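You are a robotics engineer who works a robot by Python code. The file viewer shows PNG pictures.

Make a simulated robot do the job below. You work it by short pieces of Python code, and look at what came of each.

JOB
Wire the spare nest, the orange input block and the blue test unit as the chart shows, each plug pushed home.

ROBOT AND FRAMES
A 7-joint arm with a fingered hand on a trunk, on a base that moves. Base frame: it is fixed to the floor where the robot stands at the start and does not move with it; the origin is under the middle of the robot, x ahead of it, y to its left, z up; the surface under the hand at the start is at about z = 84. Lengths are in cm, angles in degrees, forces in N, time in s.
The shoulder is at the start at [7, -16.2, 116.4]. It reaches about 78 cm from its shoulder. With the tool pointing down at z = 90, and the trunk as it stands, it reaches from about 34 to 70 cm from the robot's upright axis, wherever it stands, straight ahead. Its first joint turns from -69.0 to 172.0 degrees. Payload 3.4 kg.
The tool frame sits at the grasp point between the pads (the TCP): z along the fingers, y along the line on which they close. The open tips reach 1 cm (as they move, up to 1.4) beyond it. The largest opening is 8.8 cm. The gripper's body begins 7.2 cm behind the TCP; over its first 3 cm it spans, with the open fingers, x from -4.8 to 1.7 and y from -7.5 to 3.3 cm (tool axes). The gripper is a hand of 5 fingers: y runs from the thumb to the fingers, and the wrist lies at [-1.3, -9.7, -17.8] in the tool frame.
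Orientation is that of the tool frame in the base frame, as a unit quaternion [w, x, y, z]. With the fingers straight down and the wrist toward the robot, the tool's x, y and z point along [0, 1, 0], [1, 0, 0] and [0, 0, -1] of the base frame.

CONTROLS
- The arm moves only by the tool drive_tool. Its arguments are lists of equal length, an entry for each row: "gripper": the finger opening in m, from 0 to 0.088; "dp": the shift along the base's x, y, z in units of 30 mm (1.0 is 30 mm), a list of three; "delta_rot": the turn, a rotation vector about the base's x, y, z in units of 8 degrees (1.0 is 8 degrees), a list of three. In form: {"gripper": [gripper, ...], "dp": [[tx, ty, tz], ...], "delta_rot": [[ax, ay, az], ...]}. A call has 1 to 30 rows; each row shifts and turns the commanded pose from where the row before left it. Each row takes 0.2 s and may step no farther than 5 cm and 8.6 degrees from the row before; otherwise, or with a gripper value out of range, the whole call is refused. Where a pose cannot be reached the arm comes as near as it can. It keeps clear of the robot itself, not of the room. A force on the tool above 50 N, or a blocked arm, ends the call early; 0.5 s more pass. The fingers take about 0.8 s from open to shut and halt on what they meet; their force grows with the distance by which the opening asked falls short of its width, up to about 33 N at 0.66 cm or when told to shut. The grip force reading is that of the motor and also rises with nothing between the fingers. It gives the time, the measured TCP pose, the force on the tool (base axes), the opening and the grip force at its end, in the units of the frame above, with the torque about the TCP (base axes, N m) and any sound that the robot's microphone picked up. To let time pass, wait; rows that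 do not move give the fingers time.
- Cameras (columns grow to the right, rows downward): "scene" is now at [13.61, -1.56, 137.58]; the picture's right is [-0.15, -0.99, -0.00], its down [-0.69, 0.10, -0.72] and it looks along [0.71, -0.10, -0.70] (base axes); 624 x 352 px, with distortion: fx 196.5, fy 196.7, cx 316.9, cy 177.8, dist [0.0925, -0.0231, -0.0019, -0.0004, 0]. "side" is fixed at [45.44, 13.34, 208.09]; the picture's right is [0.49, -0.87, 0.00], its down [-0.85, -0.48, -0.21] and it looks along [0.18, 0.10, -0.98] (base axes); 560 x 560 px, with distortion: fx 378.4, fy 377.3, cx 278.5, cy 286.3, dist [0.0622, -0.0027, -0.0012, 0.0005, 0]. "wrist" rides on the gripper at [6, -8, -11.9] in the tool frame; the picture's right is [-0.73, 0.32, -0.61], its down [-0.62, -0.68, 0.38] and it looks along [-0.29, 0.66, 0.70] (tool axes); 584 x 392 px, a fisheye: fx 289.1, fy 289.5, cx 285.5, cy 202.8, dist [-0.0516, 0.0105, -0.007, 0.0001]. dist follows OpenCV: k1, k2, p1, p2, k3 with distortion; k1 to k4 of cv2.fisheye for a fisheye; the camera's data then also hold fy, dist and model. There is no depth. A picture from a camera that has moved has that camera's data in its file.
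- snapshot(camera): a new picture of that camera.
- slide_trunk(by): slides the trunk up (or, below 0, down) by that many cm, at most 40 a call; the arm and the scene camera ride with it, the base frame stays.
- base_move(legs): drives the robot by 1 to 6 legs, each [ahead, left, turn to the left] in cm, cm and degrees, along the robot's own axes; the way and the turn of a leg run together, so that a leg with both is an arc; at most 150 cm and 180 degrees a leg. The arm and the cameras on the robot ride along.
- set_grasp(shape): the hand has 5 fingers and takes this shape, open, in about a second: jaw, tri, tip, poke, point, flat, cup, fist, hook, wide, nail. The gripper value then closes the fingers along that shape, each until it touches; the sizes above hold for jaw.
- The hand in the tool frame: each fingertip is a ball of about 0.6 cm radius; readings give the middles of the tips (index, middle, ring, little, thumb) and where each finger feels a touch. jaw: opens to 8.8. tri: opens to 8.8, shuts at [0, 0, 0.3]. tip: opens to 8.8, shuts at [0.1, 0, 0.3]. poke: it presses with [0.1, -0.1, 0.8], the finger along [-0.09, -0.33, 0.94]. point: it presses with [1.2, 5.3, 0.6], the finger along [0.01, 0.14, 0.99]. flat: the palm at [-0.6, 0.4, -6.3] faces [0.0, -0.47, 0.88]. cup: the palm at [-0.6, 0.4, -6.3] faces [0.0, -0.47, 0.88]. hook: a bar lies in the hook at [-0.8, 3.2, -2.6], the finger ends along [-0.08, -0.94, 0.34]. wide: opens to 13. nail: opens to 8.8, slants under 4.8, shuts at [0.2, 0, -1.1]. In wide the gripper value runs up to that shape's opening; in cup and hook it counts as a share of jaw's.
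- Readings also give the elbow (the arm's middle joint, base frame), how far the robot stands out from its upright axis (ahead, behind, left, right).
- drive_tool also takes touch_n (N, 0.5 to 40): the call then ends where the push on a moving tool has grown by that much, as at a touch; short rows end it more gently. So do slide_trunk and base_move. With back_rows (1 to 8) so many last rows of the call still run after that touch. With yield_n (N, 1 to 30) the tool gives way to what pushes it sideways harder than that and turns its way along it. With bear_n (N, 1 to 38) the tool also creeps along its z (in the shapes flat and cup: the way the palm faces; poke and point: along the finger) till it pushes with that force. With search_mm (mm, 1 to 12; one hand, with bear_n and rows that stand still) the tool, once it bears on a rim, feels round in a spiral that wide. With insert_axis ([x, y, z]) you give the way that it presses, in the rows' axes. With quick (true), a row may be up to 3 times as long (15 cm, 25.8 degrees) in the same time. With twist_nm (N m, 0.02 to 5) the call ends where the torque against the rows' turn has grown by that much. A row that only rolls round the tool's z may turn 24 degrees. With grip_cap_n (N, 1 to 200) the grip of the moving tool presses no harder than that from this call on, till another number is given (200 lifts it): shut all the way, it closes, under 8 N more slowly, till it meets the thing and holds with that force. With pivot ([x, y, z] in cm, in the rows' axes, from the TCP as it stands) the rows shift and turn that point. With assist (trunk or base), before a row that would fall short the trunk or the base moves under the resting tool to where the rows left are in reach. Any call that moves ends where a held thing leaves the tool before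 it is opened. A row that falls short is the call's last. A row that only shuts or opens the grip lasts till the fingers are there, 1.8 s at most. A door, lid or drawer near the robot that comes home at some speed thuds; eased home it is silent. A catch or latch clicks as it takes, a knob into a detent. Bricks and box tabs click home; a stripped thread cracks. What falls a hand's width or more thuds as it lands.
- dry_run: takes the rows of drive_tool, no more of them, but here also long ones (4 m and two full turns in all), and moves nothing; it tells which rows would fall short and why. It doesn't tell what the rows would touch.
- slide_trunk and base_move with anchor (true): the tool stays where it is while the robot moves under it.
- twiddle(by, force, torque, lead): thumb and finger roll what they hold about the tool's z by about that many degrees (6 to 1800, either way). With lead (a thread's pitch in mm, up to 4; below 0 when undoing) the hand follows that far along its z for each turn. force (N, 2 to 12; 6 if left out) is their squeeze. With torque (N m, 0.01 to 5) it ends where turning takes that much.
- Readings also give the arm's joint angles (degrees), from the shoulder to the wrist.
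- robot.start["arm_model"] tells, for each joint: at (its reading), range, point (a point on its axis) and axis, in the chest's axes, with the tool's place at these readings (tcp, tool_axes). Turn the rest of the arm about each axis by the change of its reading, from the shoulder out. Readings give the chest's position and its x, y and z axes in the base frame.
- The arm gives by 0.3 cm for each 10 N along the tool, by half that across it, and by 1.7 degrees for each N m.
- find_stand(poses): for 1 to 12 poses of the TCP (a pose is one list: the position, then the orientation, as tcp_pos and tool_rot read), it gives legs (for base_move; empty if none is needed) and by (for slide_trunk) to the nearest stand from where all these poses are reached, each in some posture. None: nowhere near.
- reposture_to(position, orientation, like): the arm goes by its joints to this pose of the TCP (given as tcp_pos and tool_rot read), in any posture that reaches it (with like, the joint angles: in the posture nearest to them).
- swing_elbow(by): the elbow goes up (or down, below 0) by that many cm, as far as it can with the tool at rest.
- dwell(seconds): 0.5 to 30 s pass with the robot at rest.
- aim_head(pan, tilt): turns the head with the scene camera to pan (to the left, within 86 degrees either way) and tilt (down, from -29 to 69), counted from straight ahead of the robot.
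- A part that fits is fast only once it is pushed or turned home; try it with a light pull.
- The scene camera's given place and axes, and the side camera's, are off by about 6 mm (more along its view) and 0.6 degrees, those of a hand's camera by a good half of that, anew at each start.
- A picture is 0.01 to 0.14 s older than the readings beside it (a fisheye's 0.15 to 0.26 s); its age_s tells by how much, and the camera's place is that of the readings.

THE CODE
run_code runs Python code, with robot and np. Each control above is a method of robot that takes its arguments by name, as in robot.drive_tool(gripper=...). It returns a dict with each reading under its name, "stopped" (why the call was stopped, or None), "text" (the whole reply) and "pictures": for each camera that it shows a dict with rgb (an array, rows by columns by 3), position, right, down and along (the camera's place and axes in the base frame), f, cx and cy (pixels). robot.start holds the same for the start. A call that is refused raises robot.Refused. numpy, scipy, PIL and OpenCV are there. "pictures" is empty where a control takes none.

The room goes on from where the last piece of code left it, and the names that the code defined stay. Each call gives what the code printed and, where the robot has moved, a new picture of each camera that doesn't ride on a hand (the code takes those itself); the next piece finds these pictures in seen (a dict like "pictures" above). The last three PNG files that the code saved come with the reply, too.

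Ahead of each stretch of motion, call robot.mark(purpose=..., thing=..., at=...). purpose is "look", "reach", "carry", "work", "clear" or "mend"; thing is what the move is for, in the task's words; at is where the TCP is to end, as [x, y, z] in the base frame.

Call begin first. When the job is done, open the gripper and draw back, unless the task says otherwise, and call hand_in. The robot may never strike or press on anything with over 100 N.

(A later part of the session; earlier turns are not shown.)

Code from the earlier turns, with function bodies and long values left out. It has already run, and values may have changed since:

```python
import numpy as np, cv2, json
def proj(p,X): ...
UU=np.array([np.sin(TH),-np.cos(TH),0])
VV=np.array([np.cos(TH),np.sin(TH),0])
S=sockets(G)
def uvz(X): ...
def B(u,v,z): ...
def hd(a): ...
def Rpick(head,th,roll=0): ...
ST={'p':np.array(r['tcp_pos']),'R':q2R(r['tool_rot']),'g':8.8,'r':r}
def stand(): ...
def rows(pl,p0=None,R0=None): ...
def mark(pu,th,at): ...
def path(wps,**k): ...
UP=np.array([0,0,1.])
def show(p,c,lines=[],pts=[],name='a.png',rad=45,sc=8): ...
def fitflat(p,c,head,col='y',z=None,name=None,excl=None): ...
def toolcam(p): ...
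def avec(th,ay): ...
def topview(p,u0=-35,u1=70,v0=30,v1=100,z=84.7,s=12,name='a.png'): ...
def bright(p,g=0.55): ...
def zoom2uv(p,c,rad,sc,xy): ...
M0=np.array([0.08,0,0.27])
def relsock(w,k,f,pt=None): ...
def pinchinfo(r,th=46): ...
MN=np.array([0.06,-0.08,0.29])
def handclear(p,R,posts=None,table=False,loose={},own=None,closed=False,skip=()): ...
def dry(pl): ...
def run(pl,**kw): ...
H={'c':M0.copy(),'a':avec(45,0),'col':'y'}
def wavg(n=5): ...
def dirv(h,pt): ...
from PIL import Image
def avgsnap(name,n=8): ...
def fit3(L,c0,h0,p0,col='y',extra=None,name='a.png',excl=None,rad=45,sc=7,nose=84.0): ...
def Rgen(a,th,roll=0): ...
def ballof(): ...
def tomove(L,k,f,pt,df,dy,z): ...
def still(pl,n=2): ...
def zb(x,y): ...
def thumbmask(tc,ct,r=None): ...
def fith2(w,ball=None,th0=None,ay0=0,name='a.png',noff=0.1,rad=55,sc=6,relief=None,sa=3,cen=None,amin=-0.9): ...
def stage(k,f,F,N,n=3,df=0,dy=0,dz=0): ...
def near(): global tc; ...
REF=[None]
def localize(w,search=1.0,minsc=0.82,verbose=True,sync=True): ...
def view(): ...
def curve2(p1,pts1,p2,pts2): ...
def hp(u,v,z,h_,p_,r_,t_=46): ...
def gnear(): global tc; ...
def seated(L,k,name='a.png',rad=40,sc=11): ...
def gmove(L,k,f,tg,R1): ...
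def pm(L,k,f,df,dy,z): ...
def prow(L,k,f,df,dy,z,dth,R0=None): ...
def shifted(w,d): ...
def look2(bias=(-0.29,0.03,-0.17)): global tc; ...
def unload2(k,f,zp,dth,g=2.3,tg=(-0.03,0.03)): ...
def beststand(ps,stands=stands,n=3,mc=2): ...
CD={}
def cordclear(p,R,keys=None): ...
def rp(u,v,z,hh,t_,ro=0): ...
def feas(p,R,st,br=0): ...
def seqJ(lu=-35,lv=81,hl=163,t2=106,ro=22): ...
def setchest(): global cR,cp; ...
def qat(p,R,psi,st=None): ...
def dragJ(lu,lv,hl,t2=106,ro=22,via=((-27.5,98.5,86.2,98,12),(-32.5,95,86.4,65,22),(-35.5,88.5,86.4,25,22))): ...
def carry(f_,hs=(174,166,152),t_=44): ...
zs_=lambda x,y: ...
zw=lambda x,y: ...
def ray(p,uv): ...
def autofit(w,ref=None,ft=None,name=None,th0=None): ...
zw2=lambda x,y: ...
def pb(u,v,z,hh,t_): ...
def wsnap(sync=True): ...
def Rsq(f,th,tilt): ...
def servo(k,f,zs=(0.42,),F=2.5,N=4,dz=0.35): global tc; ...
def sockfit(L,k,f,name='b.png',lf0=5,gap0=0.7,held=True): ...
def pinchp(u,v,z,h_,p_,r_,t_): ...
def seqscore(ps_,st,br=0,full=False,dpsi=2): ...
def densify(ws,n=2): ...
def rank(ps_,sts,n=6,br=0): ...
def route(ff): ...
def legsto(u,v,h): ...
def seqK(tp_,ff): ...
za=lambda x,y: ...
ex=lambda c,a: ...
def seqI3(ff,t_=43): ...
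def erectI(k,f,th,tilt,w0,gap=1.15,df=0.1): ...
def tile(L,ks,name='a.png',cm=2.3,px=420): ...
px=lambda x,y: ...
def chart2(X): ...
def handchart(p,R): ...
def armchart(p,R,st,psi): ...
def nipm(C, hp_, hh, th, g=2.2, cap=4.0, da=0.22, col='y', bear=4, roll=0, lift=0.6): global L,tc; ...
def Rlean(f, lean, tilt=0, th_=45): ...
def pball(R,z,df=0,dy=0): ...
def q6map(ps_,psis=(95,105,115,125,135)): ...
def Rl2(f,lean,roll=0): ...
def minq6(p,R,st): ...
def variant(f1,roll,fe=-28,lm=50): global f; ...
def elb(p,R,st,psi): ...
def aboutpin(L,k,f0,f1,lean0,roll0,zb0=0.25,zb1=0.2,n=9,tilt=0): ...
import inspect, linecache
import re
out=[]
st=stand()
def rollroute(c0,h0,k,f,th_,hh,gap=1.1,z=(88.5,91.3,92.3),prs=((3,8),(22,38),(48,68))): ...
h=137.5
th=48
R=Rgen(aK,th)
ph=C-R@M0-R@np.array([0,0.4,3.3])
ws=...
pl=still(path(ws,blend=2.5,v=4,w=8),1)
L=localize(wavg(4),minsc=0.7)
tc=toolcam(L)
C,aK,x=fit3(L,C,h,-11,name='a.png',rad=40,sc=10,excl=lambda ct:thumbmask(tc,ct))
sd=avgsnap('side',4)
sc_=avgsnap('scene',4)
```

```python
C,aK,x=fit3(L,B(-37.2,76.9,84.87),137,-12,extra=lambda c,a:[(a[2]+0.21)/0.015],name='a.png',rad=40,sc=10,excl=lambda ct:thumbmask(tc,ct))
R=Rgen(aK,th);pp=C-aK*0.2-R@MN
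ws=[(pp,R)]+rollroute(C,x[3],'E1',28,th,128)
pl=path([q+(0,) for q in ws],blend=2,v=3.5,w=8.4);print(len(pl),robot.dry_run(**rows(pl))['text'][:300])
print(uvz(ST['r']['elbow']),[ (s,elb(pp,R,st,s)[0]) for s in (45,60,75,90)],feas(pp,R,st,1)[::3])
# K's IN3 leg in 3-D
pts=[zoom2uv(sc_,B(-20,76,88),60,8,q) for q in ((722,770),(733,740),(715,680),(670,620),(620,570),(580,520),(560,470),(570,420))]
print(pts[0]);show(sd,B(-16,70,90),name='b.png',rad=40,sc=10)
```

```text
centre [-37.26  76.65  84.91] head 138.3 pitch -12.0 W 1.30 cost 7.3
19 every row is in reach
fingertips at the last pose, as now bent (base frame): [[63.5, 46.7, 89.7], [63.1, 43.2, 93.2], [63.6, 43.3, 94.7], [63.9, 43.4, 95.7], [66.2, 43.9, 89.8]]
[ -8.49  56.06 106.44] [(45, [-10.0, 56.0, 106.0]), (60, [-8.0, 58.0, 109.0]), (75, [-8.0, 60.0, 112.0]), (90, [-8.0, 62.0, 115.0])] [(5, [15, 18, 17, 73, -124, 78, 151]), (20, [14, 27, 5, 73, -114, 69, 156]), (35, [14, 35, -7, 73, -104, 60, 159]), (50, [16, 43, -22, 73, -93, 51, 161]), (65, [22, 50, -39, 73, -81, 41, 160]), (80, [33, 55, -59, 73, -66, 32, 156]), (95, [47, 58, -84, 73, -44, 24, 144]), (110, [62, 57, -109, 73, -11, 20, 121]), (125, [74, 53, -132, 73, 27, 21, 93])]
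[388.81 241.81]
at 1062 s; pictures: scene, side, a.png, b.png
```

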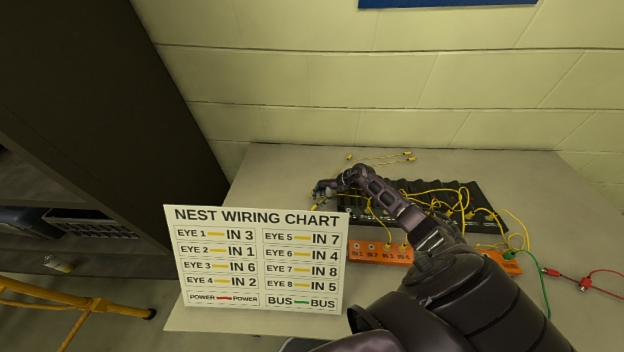

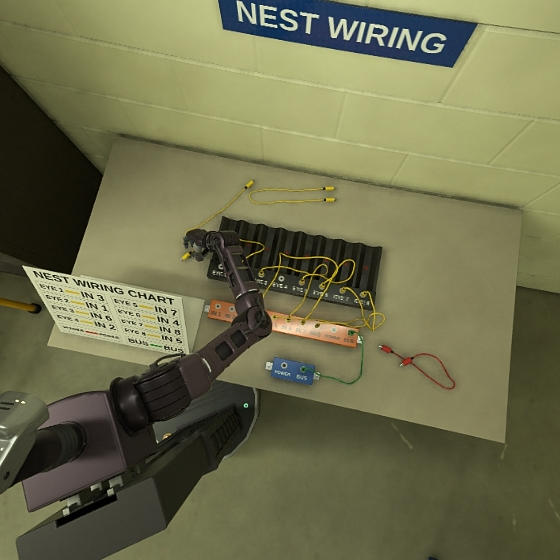

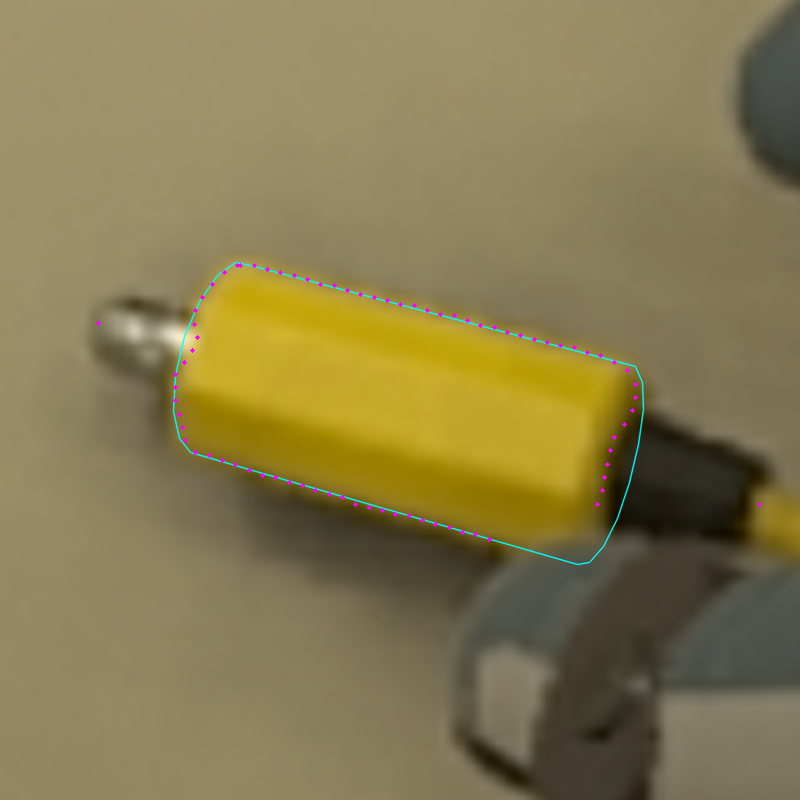

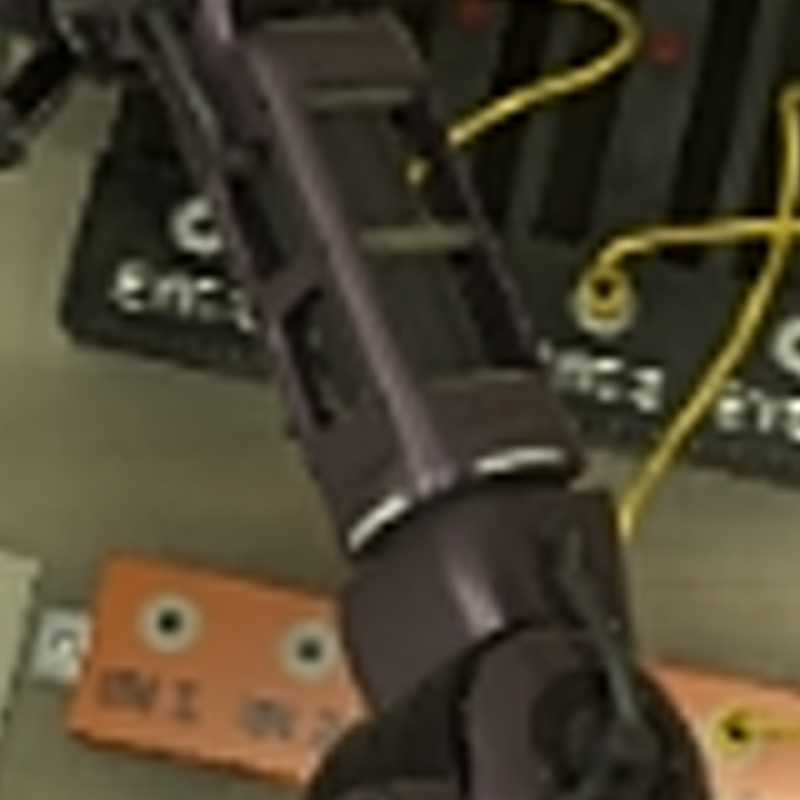

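```python
def nip3(C,aK,th,g=2.2,cap=4.0,da=0.2,dn=-0.03,col='y',pitch=None):
    # pinch a plug that lies tilted (axis aK) without standing on the surface; dn<0: tips below its axis
    global L,tc
    R=Rgen(aK,th);n=R@np.cross(avec(th,0),[0,1.,0]);L=localize(wsnap(),verbose=False,minsc=0.7)
    tgt=lambda C:C-aK*da-n*dn
    pp=tgt(C)-R@MN
    r=run(still(path([(pp-R@np.array([0,0,1.0]),R,g)],v=1.6),1))
    L=localize(wavg(3),verbose=False,minsc=0.7);tc=toolcam(L);hh=np.degrees(np.arctan2(-aK@UU,aK@VV))
    C2,a2,x=fit3(L,C,hh,np.degrees(np.arcsin(aK[2])),col=col,extra=lambda c,a:[(a[2]-aK[2])/0.015],name=None,excl=lambda ct:thumbmask(tc,ct))
    if np.linalg.norm(C2-C)<0.5: C=C2
    d=tgt(C)-(L['t']+L['Rt']@MN);print('to go',uvz(d));p1=ST['p']+d
    r=run([((ST['p']+p1)/2,R,g),(p1,R,g),(p1,R,g)],touch_n=3)
    L=localize(wsnap(),verbose=False,minsc=0.7);d=tgt(C)-(L['t']+L['Rt']@MN);print('left',uvz(d));p1=ST['p']+d*0.8
    r=run([(p1,R,g)]+[(p1,R,0)]*3,grip_cap_n=cap);pinchinfo(r,th)
    L=localize(wavg(4),verbose=False,minsc=0.7);tc=toolcam(L);H.update(c=L['Rt'].T@(C-L['t']),a=avec(th,0),col=col);return r
mark('reach','yellow plug',pp)
r=nip3(C,aK,th)
x=fith2(L,noff=0.0,name='a.png',sc=8)
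```

```text
no rings
t 1063.0 uvz [-36.55  77.42  86.03] err [ 0.09 -0.15  0.02] [ 0.1   0.07 -0.11] F [-0.3, 1.0, -0.2] open 1.92 0.1 q [ 14.  40. -14.  75. -98.  56. 162.] stop None
   | joints allow a turn about the tool's z of: [0.0, -40.0]
no rings
centre [-37.33  76.76  84.9 ] head 138.9 pitch -11.7 W 1.31 cost 3.8
to go [-0.33 -0.36 -0.78]
t 1063.8 uvz [-36.68  77.35  85.15] err [ 0.43 -0.25 -0.08] [ 0.13  0.2  -0.13] F [0.6, -0.7, -0.6] open 1.96 0.1 q [ 15.  39. -14.  74. -98.  55. 161.] stop None
   | joints allow a turn about the tool's z of: [0.0, -40.0]
no rings
left [-0.17 -0.2   0.1 ]
t 1065.4 uvz [-36.86  77.02  85.23] err [-0.05 -0.26  0.11] [-0.25 -0.    0.45] F [0.6, 0.0, -0.1] open 0.57 4.1 q [ 15.  39. -15.  74. -99.  56. 161.] stop None
   | mean force: [-0.25, -0.01, -0.35]
   | touch: [[-0.05, 0.7, 0.46], -, -, -, [-0.03, -0.67, 0.3]]
   | joints allow a turn about the tool's z of: [0.0, -40.0]
   index centre f 0.21 y 1.19 a 0.01 contact-centre f 0.02 y -0.49 a 0.02
   thumb centre f 0.09 y -1.09 a -0.04 contact-centre f 0.01 y 0.42 a -0.02
no rings
in hand c [0.09 0.01 0.54] theta 47.0 ay -0.5 W 1.33 cost 1.7 along 0.20
at 1065 s; pictures: scene, side, a.png
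```

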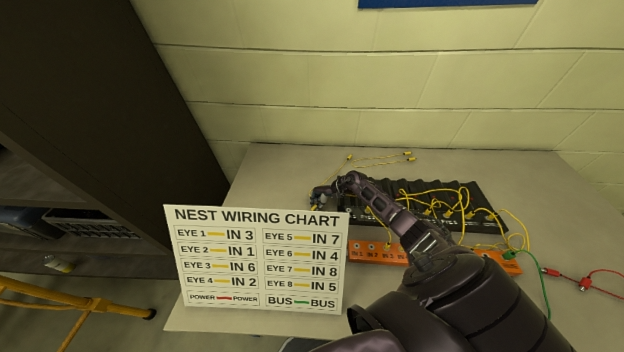

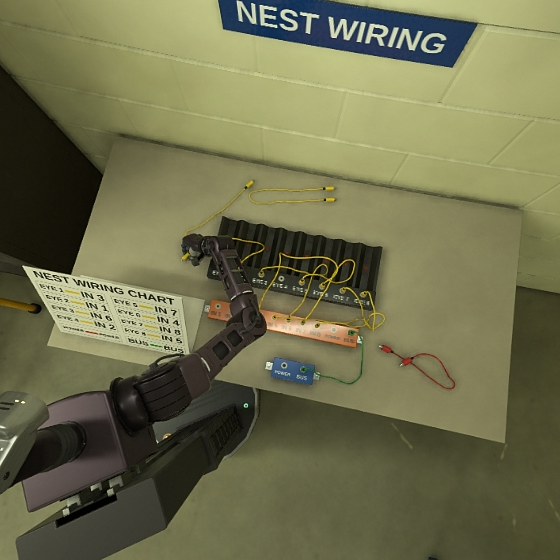

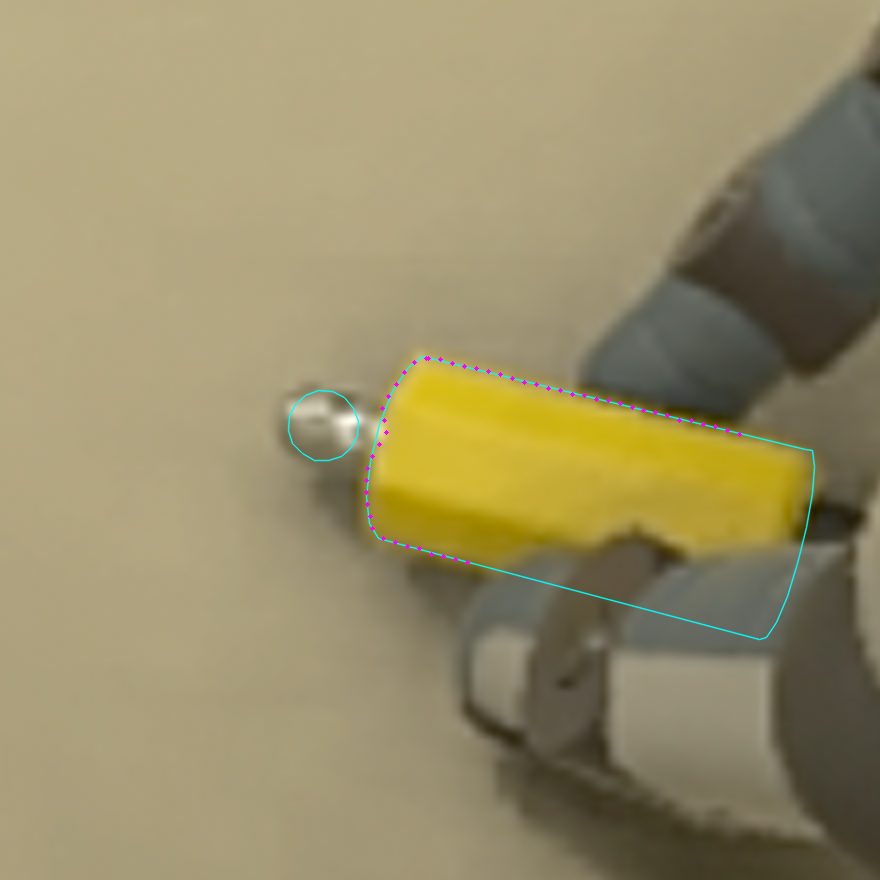

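```python
x=fith2(L,ball=zb(316,420),noff=0.03,name=None);Href=(H['c'].copy(),H['a'].copy())
p1=[proj(sd,B(u,v,85.5))[0] for u,v in ((-16.5,69.3),(-17.9,72),(-18.7,74.5),(-18.9,76.5))]
KK=curve2(sd,p1,sc_,pts);print(KK)
L9=localize(wavg(2),verbose=False);Image.fromarray(cv2.resize(bright(L9,0.7)['rgb'],None,fx=2,fy=2,interpolation=cv2.INTER_CUBIC)).save('c.png')
Kleg=np.r_[[[-13.3,62.2,91.3],[-13.3,64,92.6]],KK[:,:3]];t=np.linspace(0,len(Kleg)-1,60);Kd=np.stack([np.interp(t,range(len(Kleg)),Kleg[:,i]) for i in range(3)],1)
for f_ in (10,15,20,25,30,35,40):
    Rh=Rsq(f_,47,0);ph=S['E1']+[0,0,0.6]-Rh@ballof();cp=uvz(ph+Rh@np.array([6,-8,-11.9]));o=[]
    for zt in (0,0.7,1.5,3):
        tg=uvz(S['E1'])+[0,0,zt];d=(tg-cp)/np.linalg.norm(tg-cp);w=Kd-cp;e=w-np.outer(w@d,d);i=np.linalg.norm(e,axis=1).argmin();o.append(round(float(np.linalg.norm(e[i])*np.sign(e[i][2])),1))
    print(f_,cp.round(1),'cord above(+) sight line',o)
```

```text
in hand c [0.09 0.02 0.55] theta 50.2 ay -2.1 W 1.33 cost 2.2 along 0.21
[[-15.4  67.9  93.1   0.1]
 [-16.8  70.6  92.6   0.1]
 [-17.6  73.   92.2   0.1]
 [-17.8  74.9  92.3   0.1]]
no rings
10 [-14.4  63.8  93.9] cord above(+) sight line [-1.5, -1.5, -1.5, -1.6]
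15 [-13.4  64.7  93.9] cord above(+) sight line [-0.4, -0.5, -0.5, -0.7]
20 [-12.6  65.7  93.9] cord above(+) sight line [0.5, 0.4, 0.3, 0.1]
25 [-11.8  66.8  93.9] cord above(+) sight line [1.1, 0.9, 0.7, 0.2]
30 [-11.1  67.9  93.9] cord above(+) sight line [1.4, 1.1, 0.8, 0.2]
35 [-10.5  69.1  93.9] cord above(+) sight line [1.5, 1.3, 0.9, 0.2]
40 [-10.   70.4  93.9] cord above(+) sight line [1.6, 1.3, 1.0, 0.2]
at 1065 s; pictures: c.png
```

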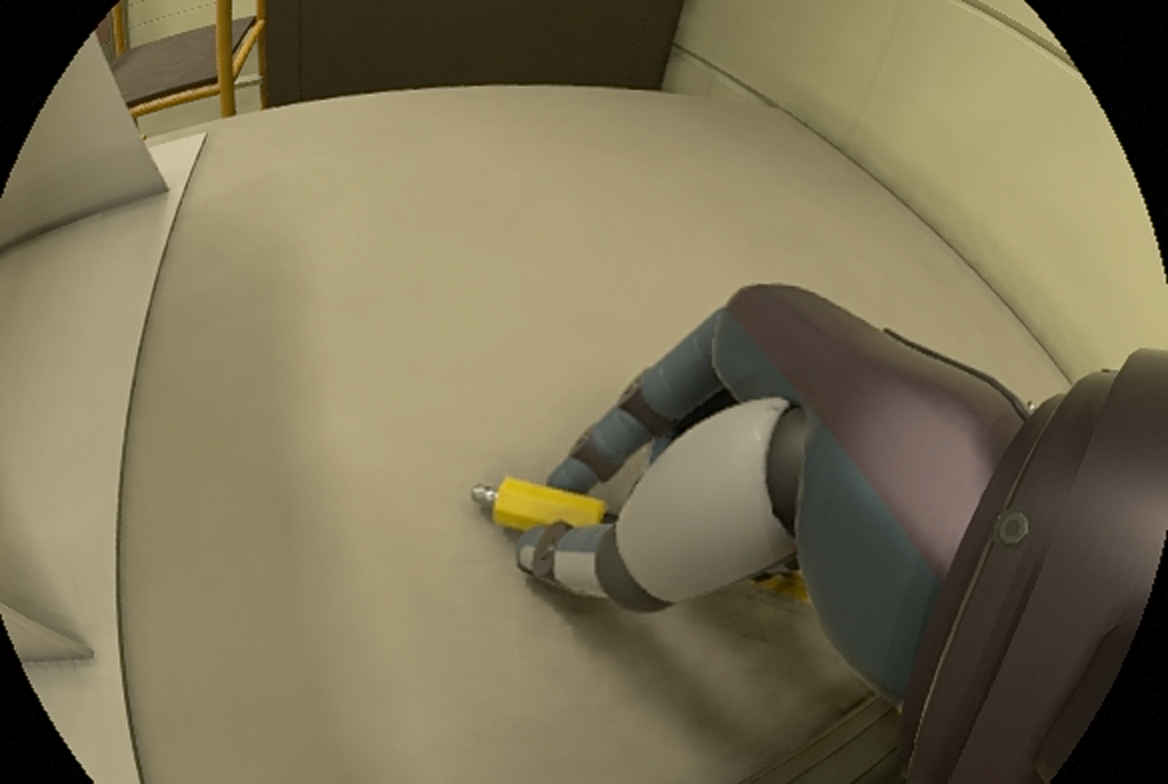

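```python
x=fith2(L,ball=zb(316,420),noff=0.03,name=None,sa=1.0);Href=(H['c'].copy(),H['a'].copy())
CD['K']=Kleg.copy();AMIN=[-0.9]
exec(inspect.getsource(autofit).replace('(d_@d_)>-0.9','(d_@d_)>AMIN[0]'));AMIN[0]=-0.15
k='E1';f=29;th=48;hh=128
c0=ST['p']+ST['R']@M0
ws=rollroute(c0,138,k,f,th,hh,z=(88.3,91.3,92.6),prs=((13,12),(28,42),(50,70)))[:-1]
pl,ph,Rh=erectI(k,f,th,0,ws,gap=1.2,df=0.05)
print(len(pl),uvz(Rh@H['a']),[(i,cordclear(p,R_)) for i,(p,R_,_) in enumerate(pl) if cordclear(p,R_)],min(handclear(p,R_,closed=True) for p,R_,_ in pl[2:]));assert dry(pl)
REF[0]=None;SV=[]
mark('carry','yellow plug to EYE1',ph)
r=run(pl,grip_cap_n=4.4)
L=servo(k,f,F=1.8,N=4.6,dz=0.28)
for i,(w_,r_) in enumerate(SV[-2:]): autofit(w_,ft=r_['fingertips'],name='bc'[i]+'.png')
```

```text
in hand c [0.09 0.01 0.56] theta 48.9 ay -1.0 W 1.33 cost 3.2 along 0.21
18 [ 0.02 -0.   -1.  ] [(0, [('J', 'lpip', 0.4)]), (9, [('K', 'cam', -0.2)]), (10, [('K', 'cam', 0.1)]), (12, [('D', 'cam', 0.2)]), (13, [('D', 'cam', -0.1)]), (14, [('D', 'cam', -0.4)]), (15, [('D', 'cam', -0.4)]), (16, [('D', 'cam', -0.2)]), (17, [('D', 'cam', -0.2)])] (1.9, 'tmcp/8')
t 1069.6 uvz [-24.2   74.91  90.82] err [-0.02 -0.17 -0.  ] [ 0.31 -0.32 -0.22] F [-0.2, 0.0, 0.2] open 0.65 4.5 q [-22.  39.  21. 101. -87.  57.  53.] stop None
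   | touch: [[0.02, 0.67, 0.4], -, -, -, [0.06, -0.68, 0.3]]
   | joints allow a turn about the tool's z of: [120.0, -120.0]
rings ['E1'] letters 0 shift uvz [ 0.01 -0.02 -0.05] rot [-0.  0. -0.] rms px 0.01
fit bad 91.90261841558362 [ 2.09 -0.16  0.01  0.01 -0.02  1.32]
at 1070 s; pictures: scene, side, b.png
```

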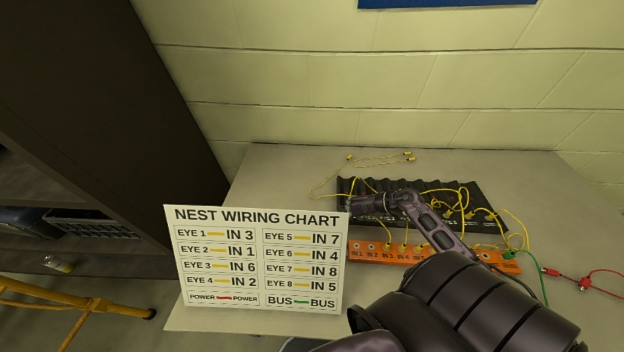

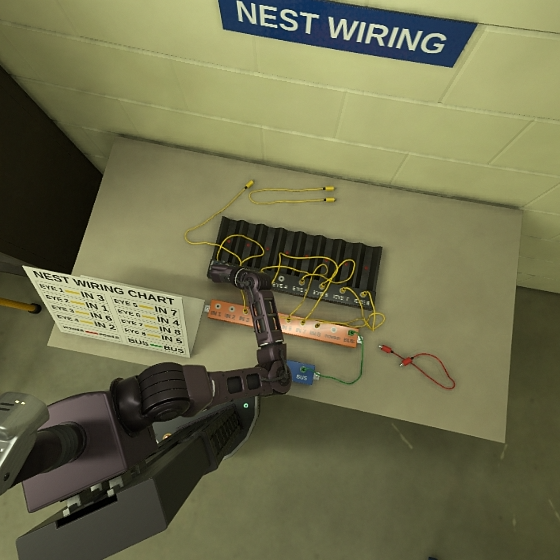

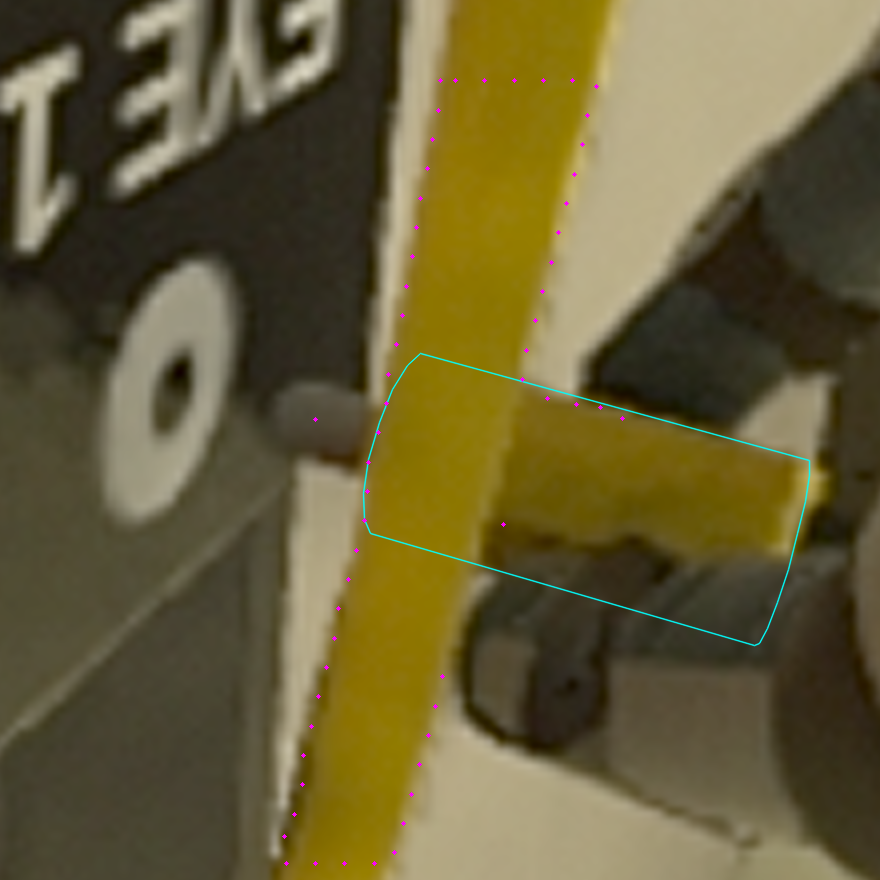

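```python
H['c'],H['a']=Href[0].copy(),Href[1].copy()
L=localize(wsnap(False),minsc=0.75);REF[0]=L;print(relsock(L,k,f,ballof()))
run([(tomove(L,k,f,ballof(),0,0,0.36),ST['R'],0)]*3,grip_cap_n=4.6)
L=near();tc=toolcam(L);show(bright(tc,0.6),M0+avec(46,0)*1.2,[],[proj(tc,ballof())],'b.png',rad=55,sc=8)
```

```text
rings ['E1'] letters 6 shift uvz [ 0.01 -0.02 -0.05] rot [-0.  0. -0.] rms px 0.01
[0.01 0.13 1.13]
t 1070.5 uvz [-24.11  74.92  90.18] err [ 0.07 -0.2   0.2 ] [-0.06  0.04 -0.06] F [-0.3, 0.3, 0.1] open 0.65 4.4 q [-21.  38.  21. 100. -87.  57.  52.] stop None
   | mean force: [-0.39, 0.34, -0.08]
   | touch: [[-0.01, 0.64, 0.28], -, -, -, [-0.08, -0.71, 0.31]]
   | joints allow a turn about the tool's z of: [210.0, -120.0]
rings ['E1'] letters 6 shift uvz [ 0.   -0.01 -0.02] rot [ 0.02  0.01 -0.04] rms px 0.04
F [-0.02  0.52 -0.08] model ball [0.08 0.07 0.41] pinch [-0.02  0.05  2.64]
at 1070 s; pictures: scene, side, a.png, b.png
```

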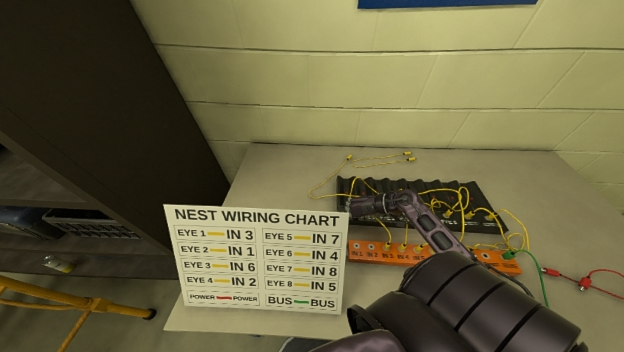

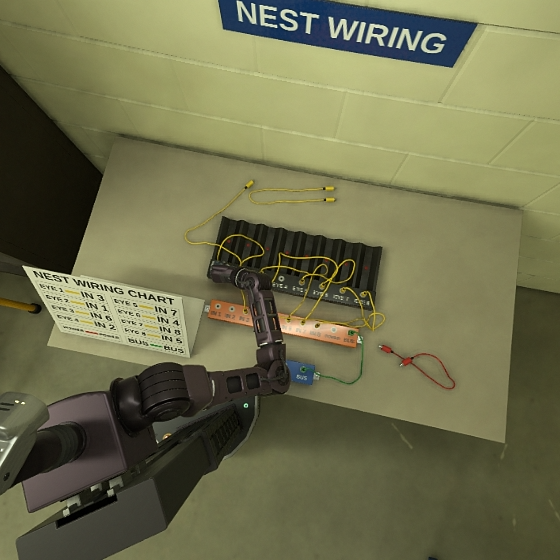

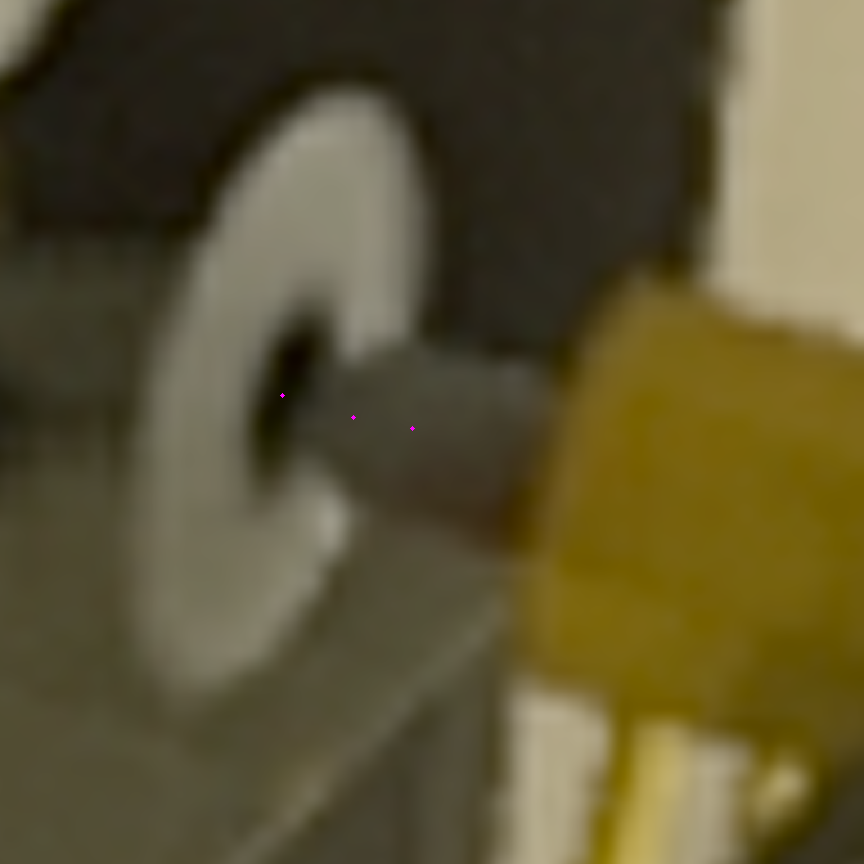

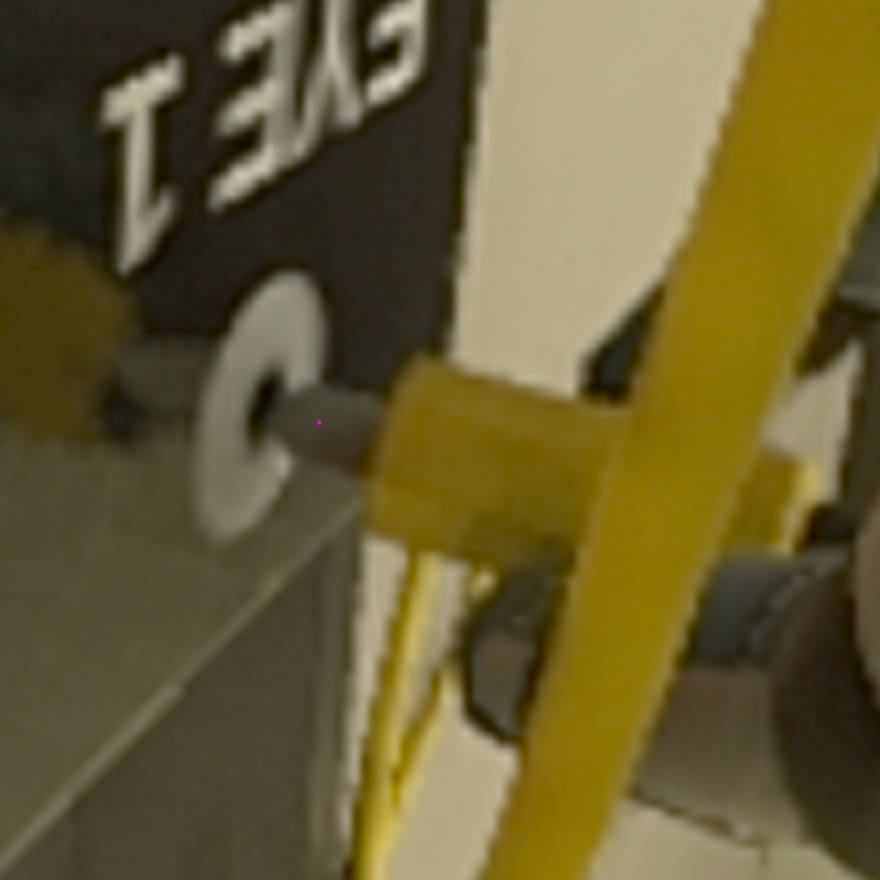

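```python
mark('work','yellow plug into EYE1',ST['p']-[0,0,1.1])
r=stage(k,f,2.5,4.8,n=3,df=-0.06,dy=-0.04,dz=0.3);L=view();c,a,x=sockfit(L,k,f,lf0=0)
```

```text
t 1071.2 uvz [-24.05  74.81  89.99] err [-0.01 -0.32  0.26] [ 0.08 -0.05  0.16] F [-0.4, 0.1, 3.2] open 0.7 5.0 q [-21.  38.  21.  99. -87.  57.  50.] stop None
   | mean force: [-0.33, 0.74, 1.43]
   | touch: [[-0.06, 0.7, 0.42], -, -, -, [-0.06, -0.7, 0.32]]
   | joints allow a turn about the tool's z of: [210.0, -120.0]
   index centre f 0.15 y 1.13 a 0.08 contact-centre f 0.05 y -0.43 a -0.09
   thumb centre f 0.09 y -1.09 a -0.04 contact-centre f 0.04 y 0.39 a -0.03
rings [] letters 6 shift uvz [ 0.01  0.01 -0.15] rot [ 0.03  0.   -0.06] rms px 0.03
F [0.31 0.75 1.43] pinch [-0.09  0.04  2.26]
lean f 2.4 y 0.7 gap 0.84 | plug axis off pinch f 0.18 y -0.01, centre ahead 0.06 cost 2.0
at 1071 s; pictures: scene, side, a.png, b.png
```

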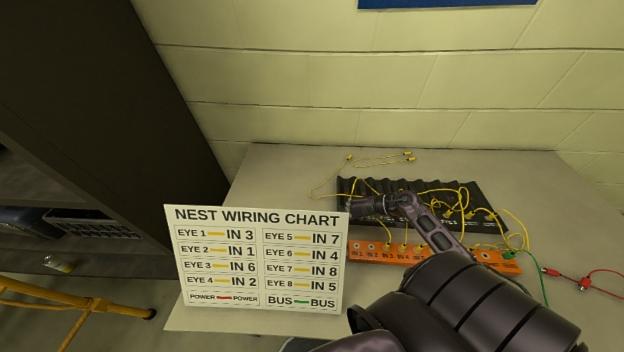

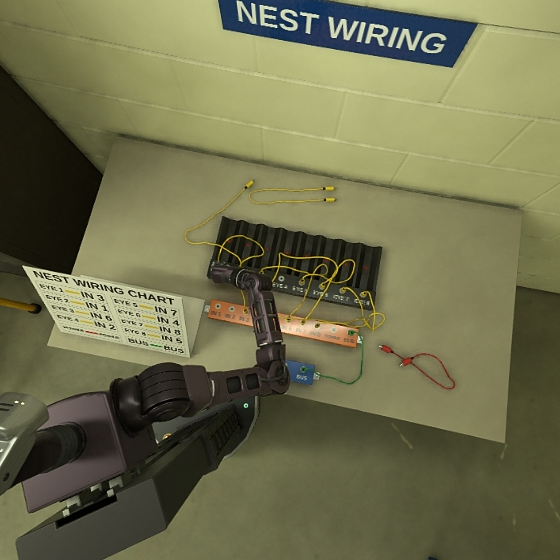

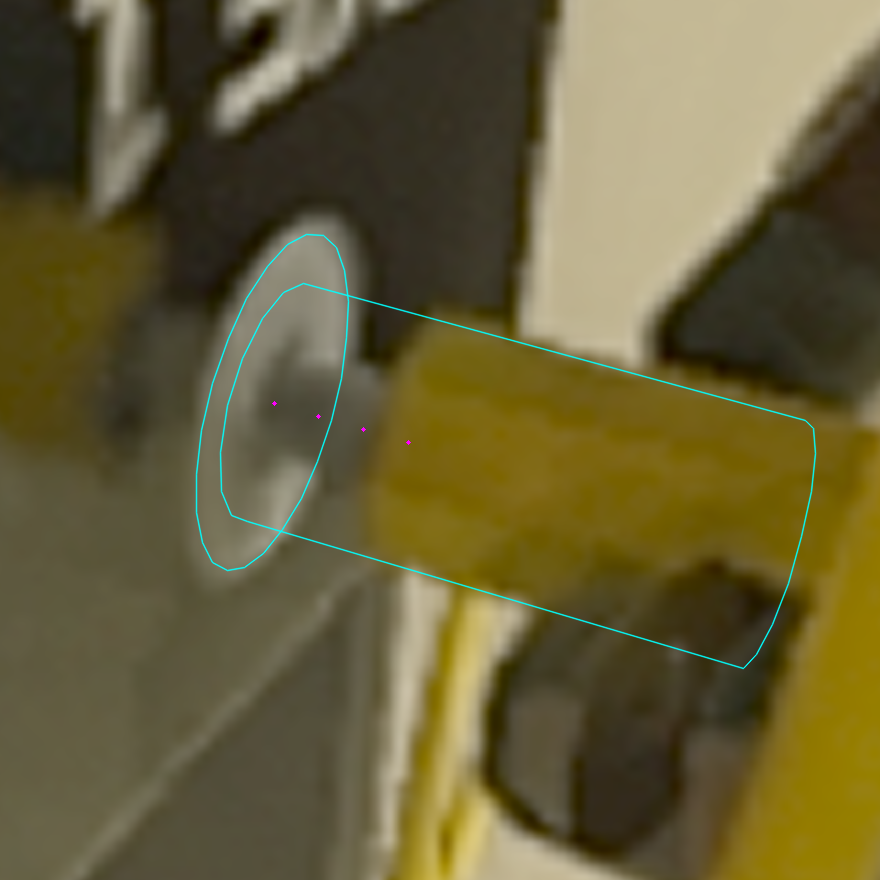

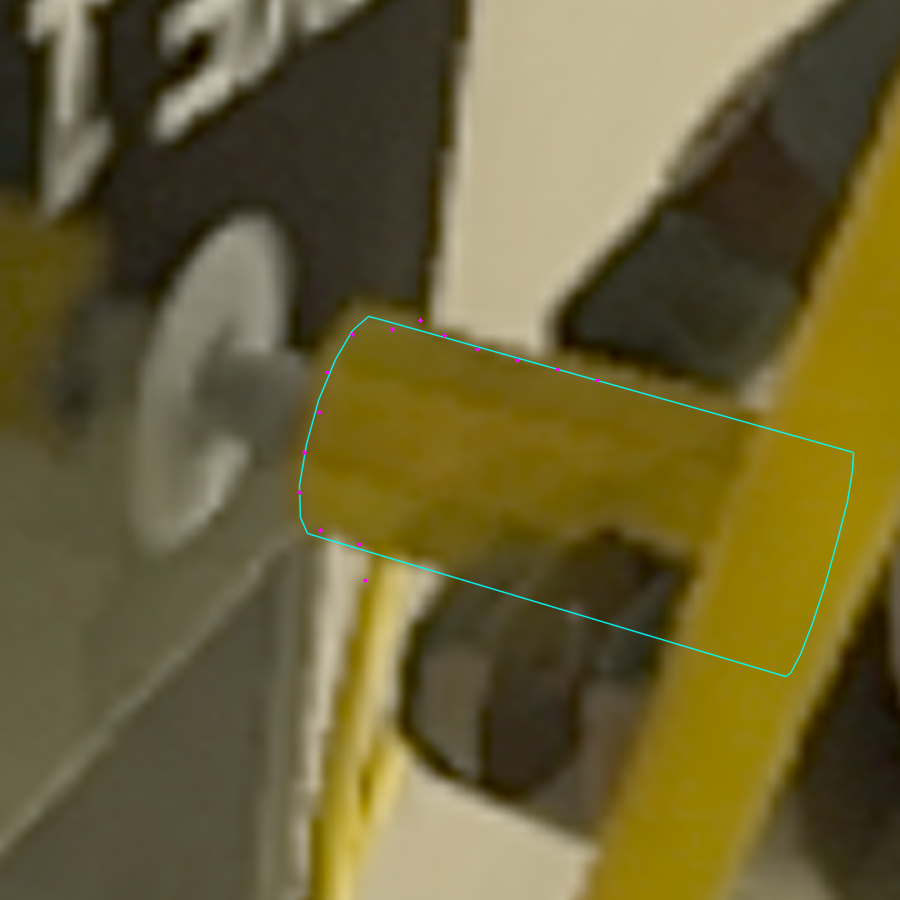

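```python
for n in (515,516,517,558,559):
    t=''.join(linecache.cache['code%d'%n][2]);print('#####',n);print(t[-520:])
L=localize(wavg(10));tc=toolcam(L)
show(bright(L,0.5),S[k]+[0,0,0.2],[],[],'a.png',rad=20,sc=22)
show(bright(L,0.5),S[k]+[0,0,0.2],[proj(L,[S[k]+0.27*hd(a) for a in range(0,361,15)]),proj(L,[S[k]+0.9*hd(a) for a in range(0,361,15)])],[proj(L,S[k]+np.outer([0,0.25],UP))],'b.png',rad=20,sc=22)
```

```text
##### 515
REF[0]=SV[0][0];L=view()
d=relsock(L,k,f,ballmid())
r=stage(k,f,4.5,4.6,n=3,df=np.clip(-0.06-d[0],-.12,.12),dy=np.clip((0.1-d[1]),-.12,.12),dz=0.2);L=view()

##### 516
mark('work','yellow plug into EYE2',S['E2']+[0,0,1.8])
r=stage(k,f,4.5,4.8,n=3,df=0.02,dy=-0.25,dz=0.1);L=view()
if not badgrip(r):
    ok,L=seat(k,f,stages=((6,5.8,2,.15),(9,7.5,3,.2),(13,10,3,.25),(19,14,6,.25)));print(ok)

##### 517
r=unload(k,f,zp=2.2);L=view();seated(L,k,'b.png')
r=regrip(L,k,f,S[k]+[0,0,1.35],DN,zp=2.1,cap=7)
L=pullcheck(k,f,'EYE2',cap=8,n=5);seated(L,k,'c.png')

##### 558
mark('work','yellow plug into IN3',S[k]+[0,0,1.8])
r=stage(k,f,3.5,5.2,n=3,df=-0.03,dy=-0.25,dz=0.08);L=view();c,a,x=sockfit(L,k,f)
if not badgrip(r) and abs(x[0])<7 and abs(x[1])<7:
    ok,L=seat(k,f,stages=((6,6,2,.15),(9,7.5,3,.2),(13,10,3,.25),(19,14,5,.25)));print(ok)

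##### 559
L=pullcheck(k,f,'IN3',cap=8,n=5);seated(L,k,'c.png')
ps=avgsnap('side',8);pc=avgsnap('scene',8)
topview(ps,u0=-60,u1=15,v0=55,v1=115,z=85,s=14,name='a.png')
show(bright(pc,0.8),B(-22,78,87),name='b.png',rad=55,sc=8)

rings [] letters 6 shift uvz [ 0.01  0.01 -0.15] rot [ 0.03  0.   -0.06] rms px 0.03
at 1071 s; pictures: a.png, b.png
```

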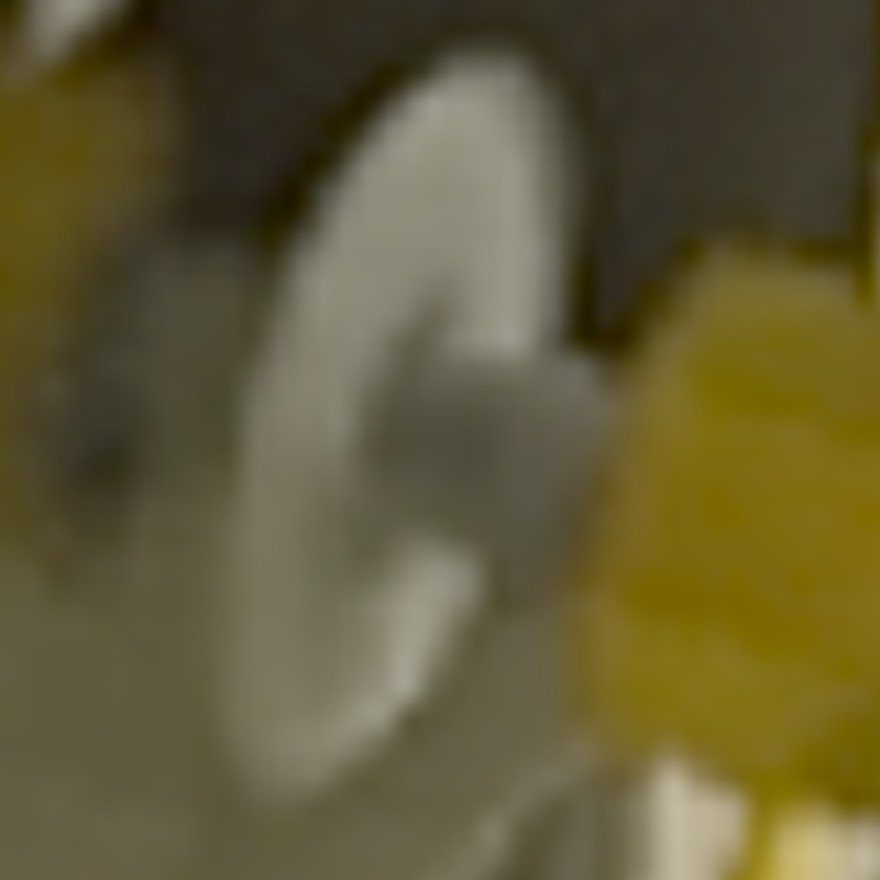

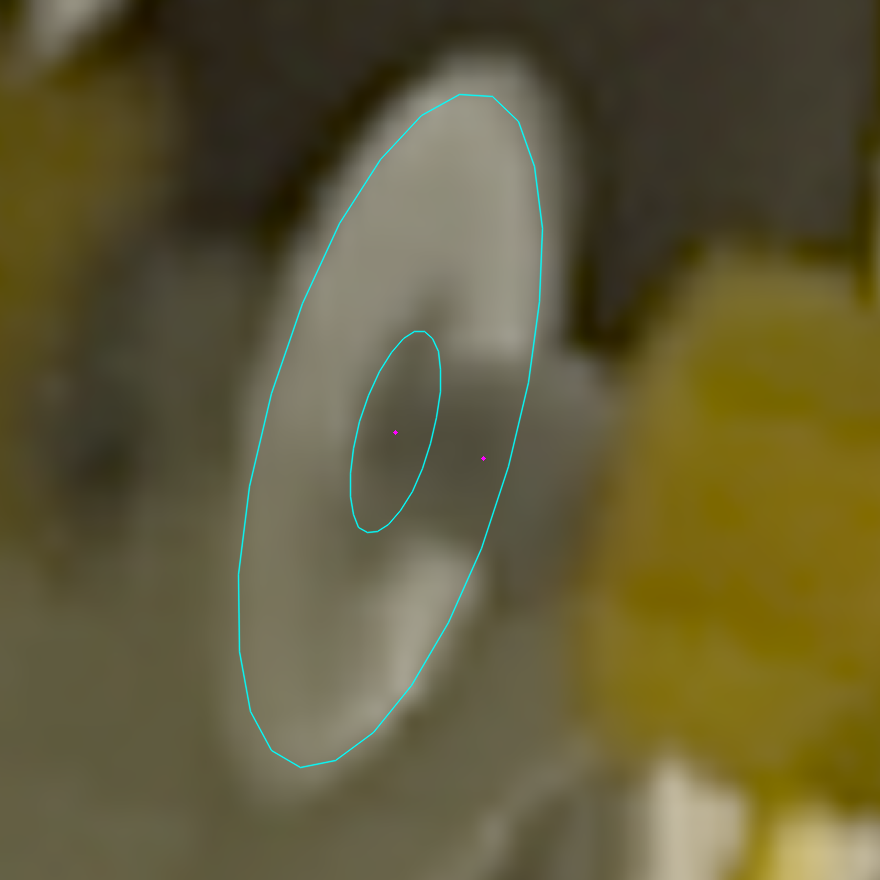

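```python
r=stage(k,f,6,6,n=2,df=0.05,dy=0.0,dz=0.15);L=view();c,a,x=sockfit(L,k,f,lf0=0)
```

```text
t 1072.1 uvz [-24.15  74.85  89.67] err [-0.03 -0.2   0.14] [ 0.07 -0.07 -0.09] F [-0.1, 1.2, 3.8] open 0.69 5.7 q [-21.  38.  20.  99. -87.  57.  50.] stop None
   | touch: [[0.05, 0.69, 0.38], -, -, -, [-0.11, -0.71, 0.28]]
   | joints allow a turn about the tool's z of: [220.0, -120.0]
   index centre f 0.11 y 0.96 a 0.16 contact-centre f -0.01 y -0.27 a -0.11
   thumb centre f 0.10 y -1.13 a -0.08 contact-centre f 0.04 y 0.42 a -0.06
rings [] letters 6 shift uvz [ 0.02  0.02 -0.03] rot [-0.02 -0.01  0.02] rms px 0.03
F [0.8 0.9 3.8] pinch [-0.09 -0.04  2.12]
lean f -0.8 y -1.2 gap 0.85 | plug axis off pinch f 0.06 y -0.00, centre ahead -0.08 cost 1.6
at 1072 s; pictures: scene, side, a.png, b.png
```

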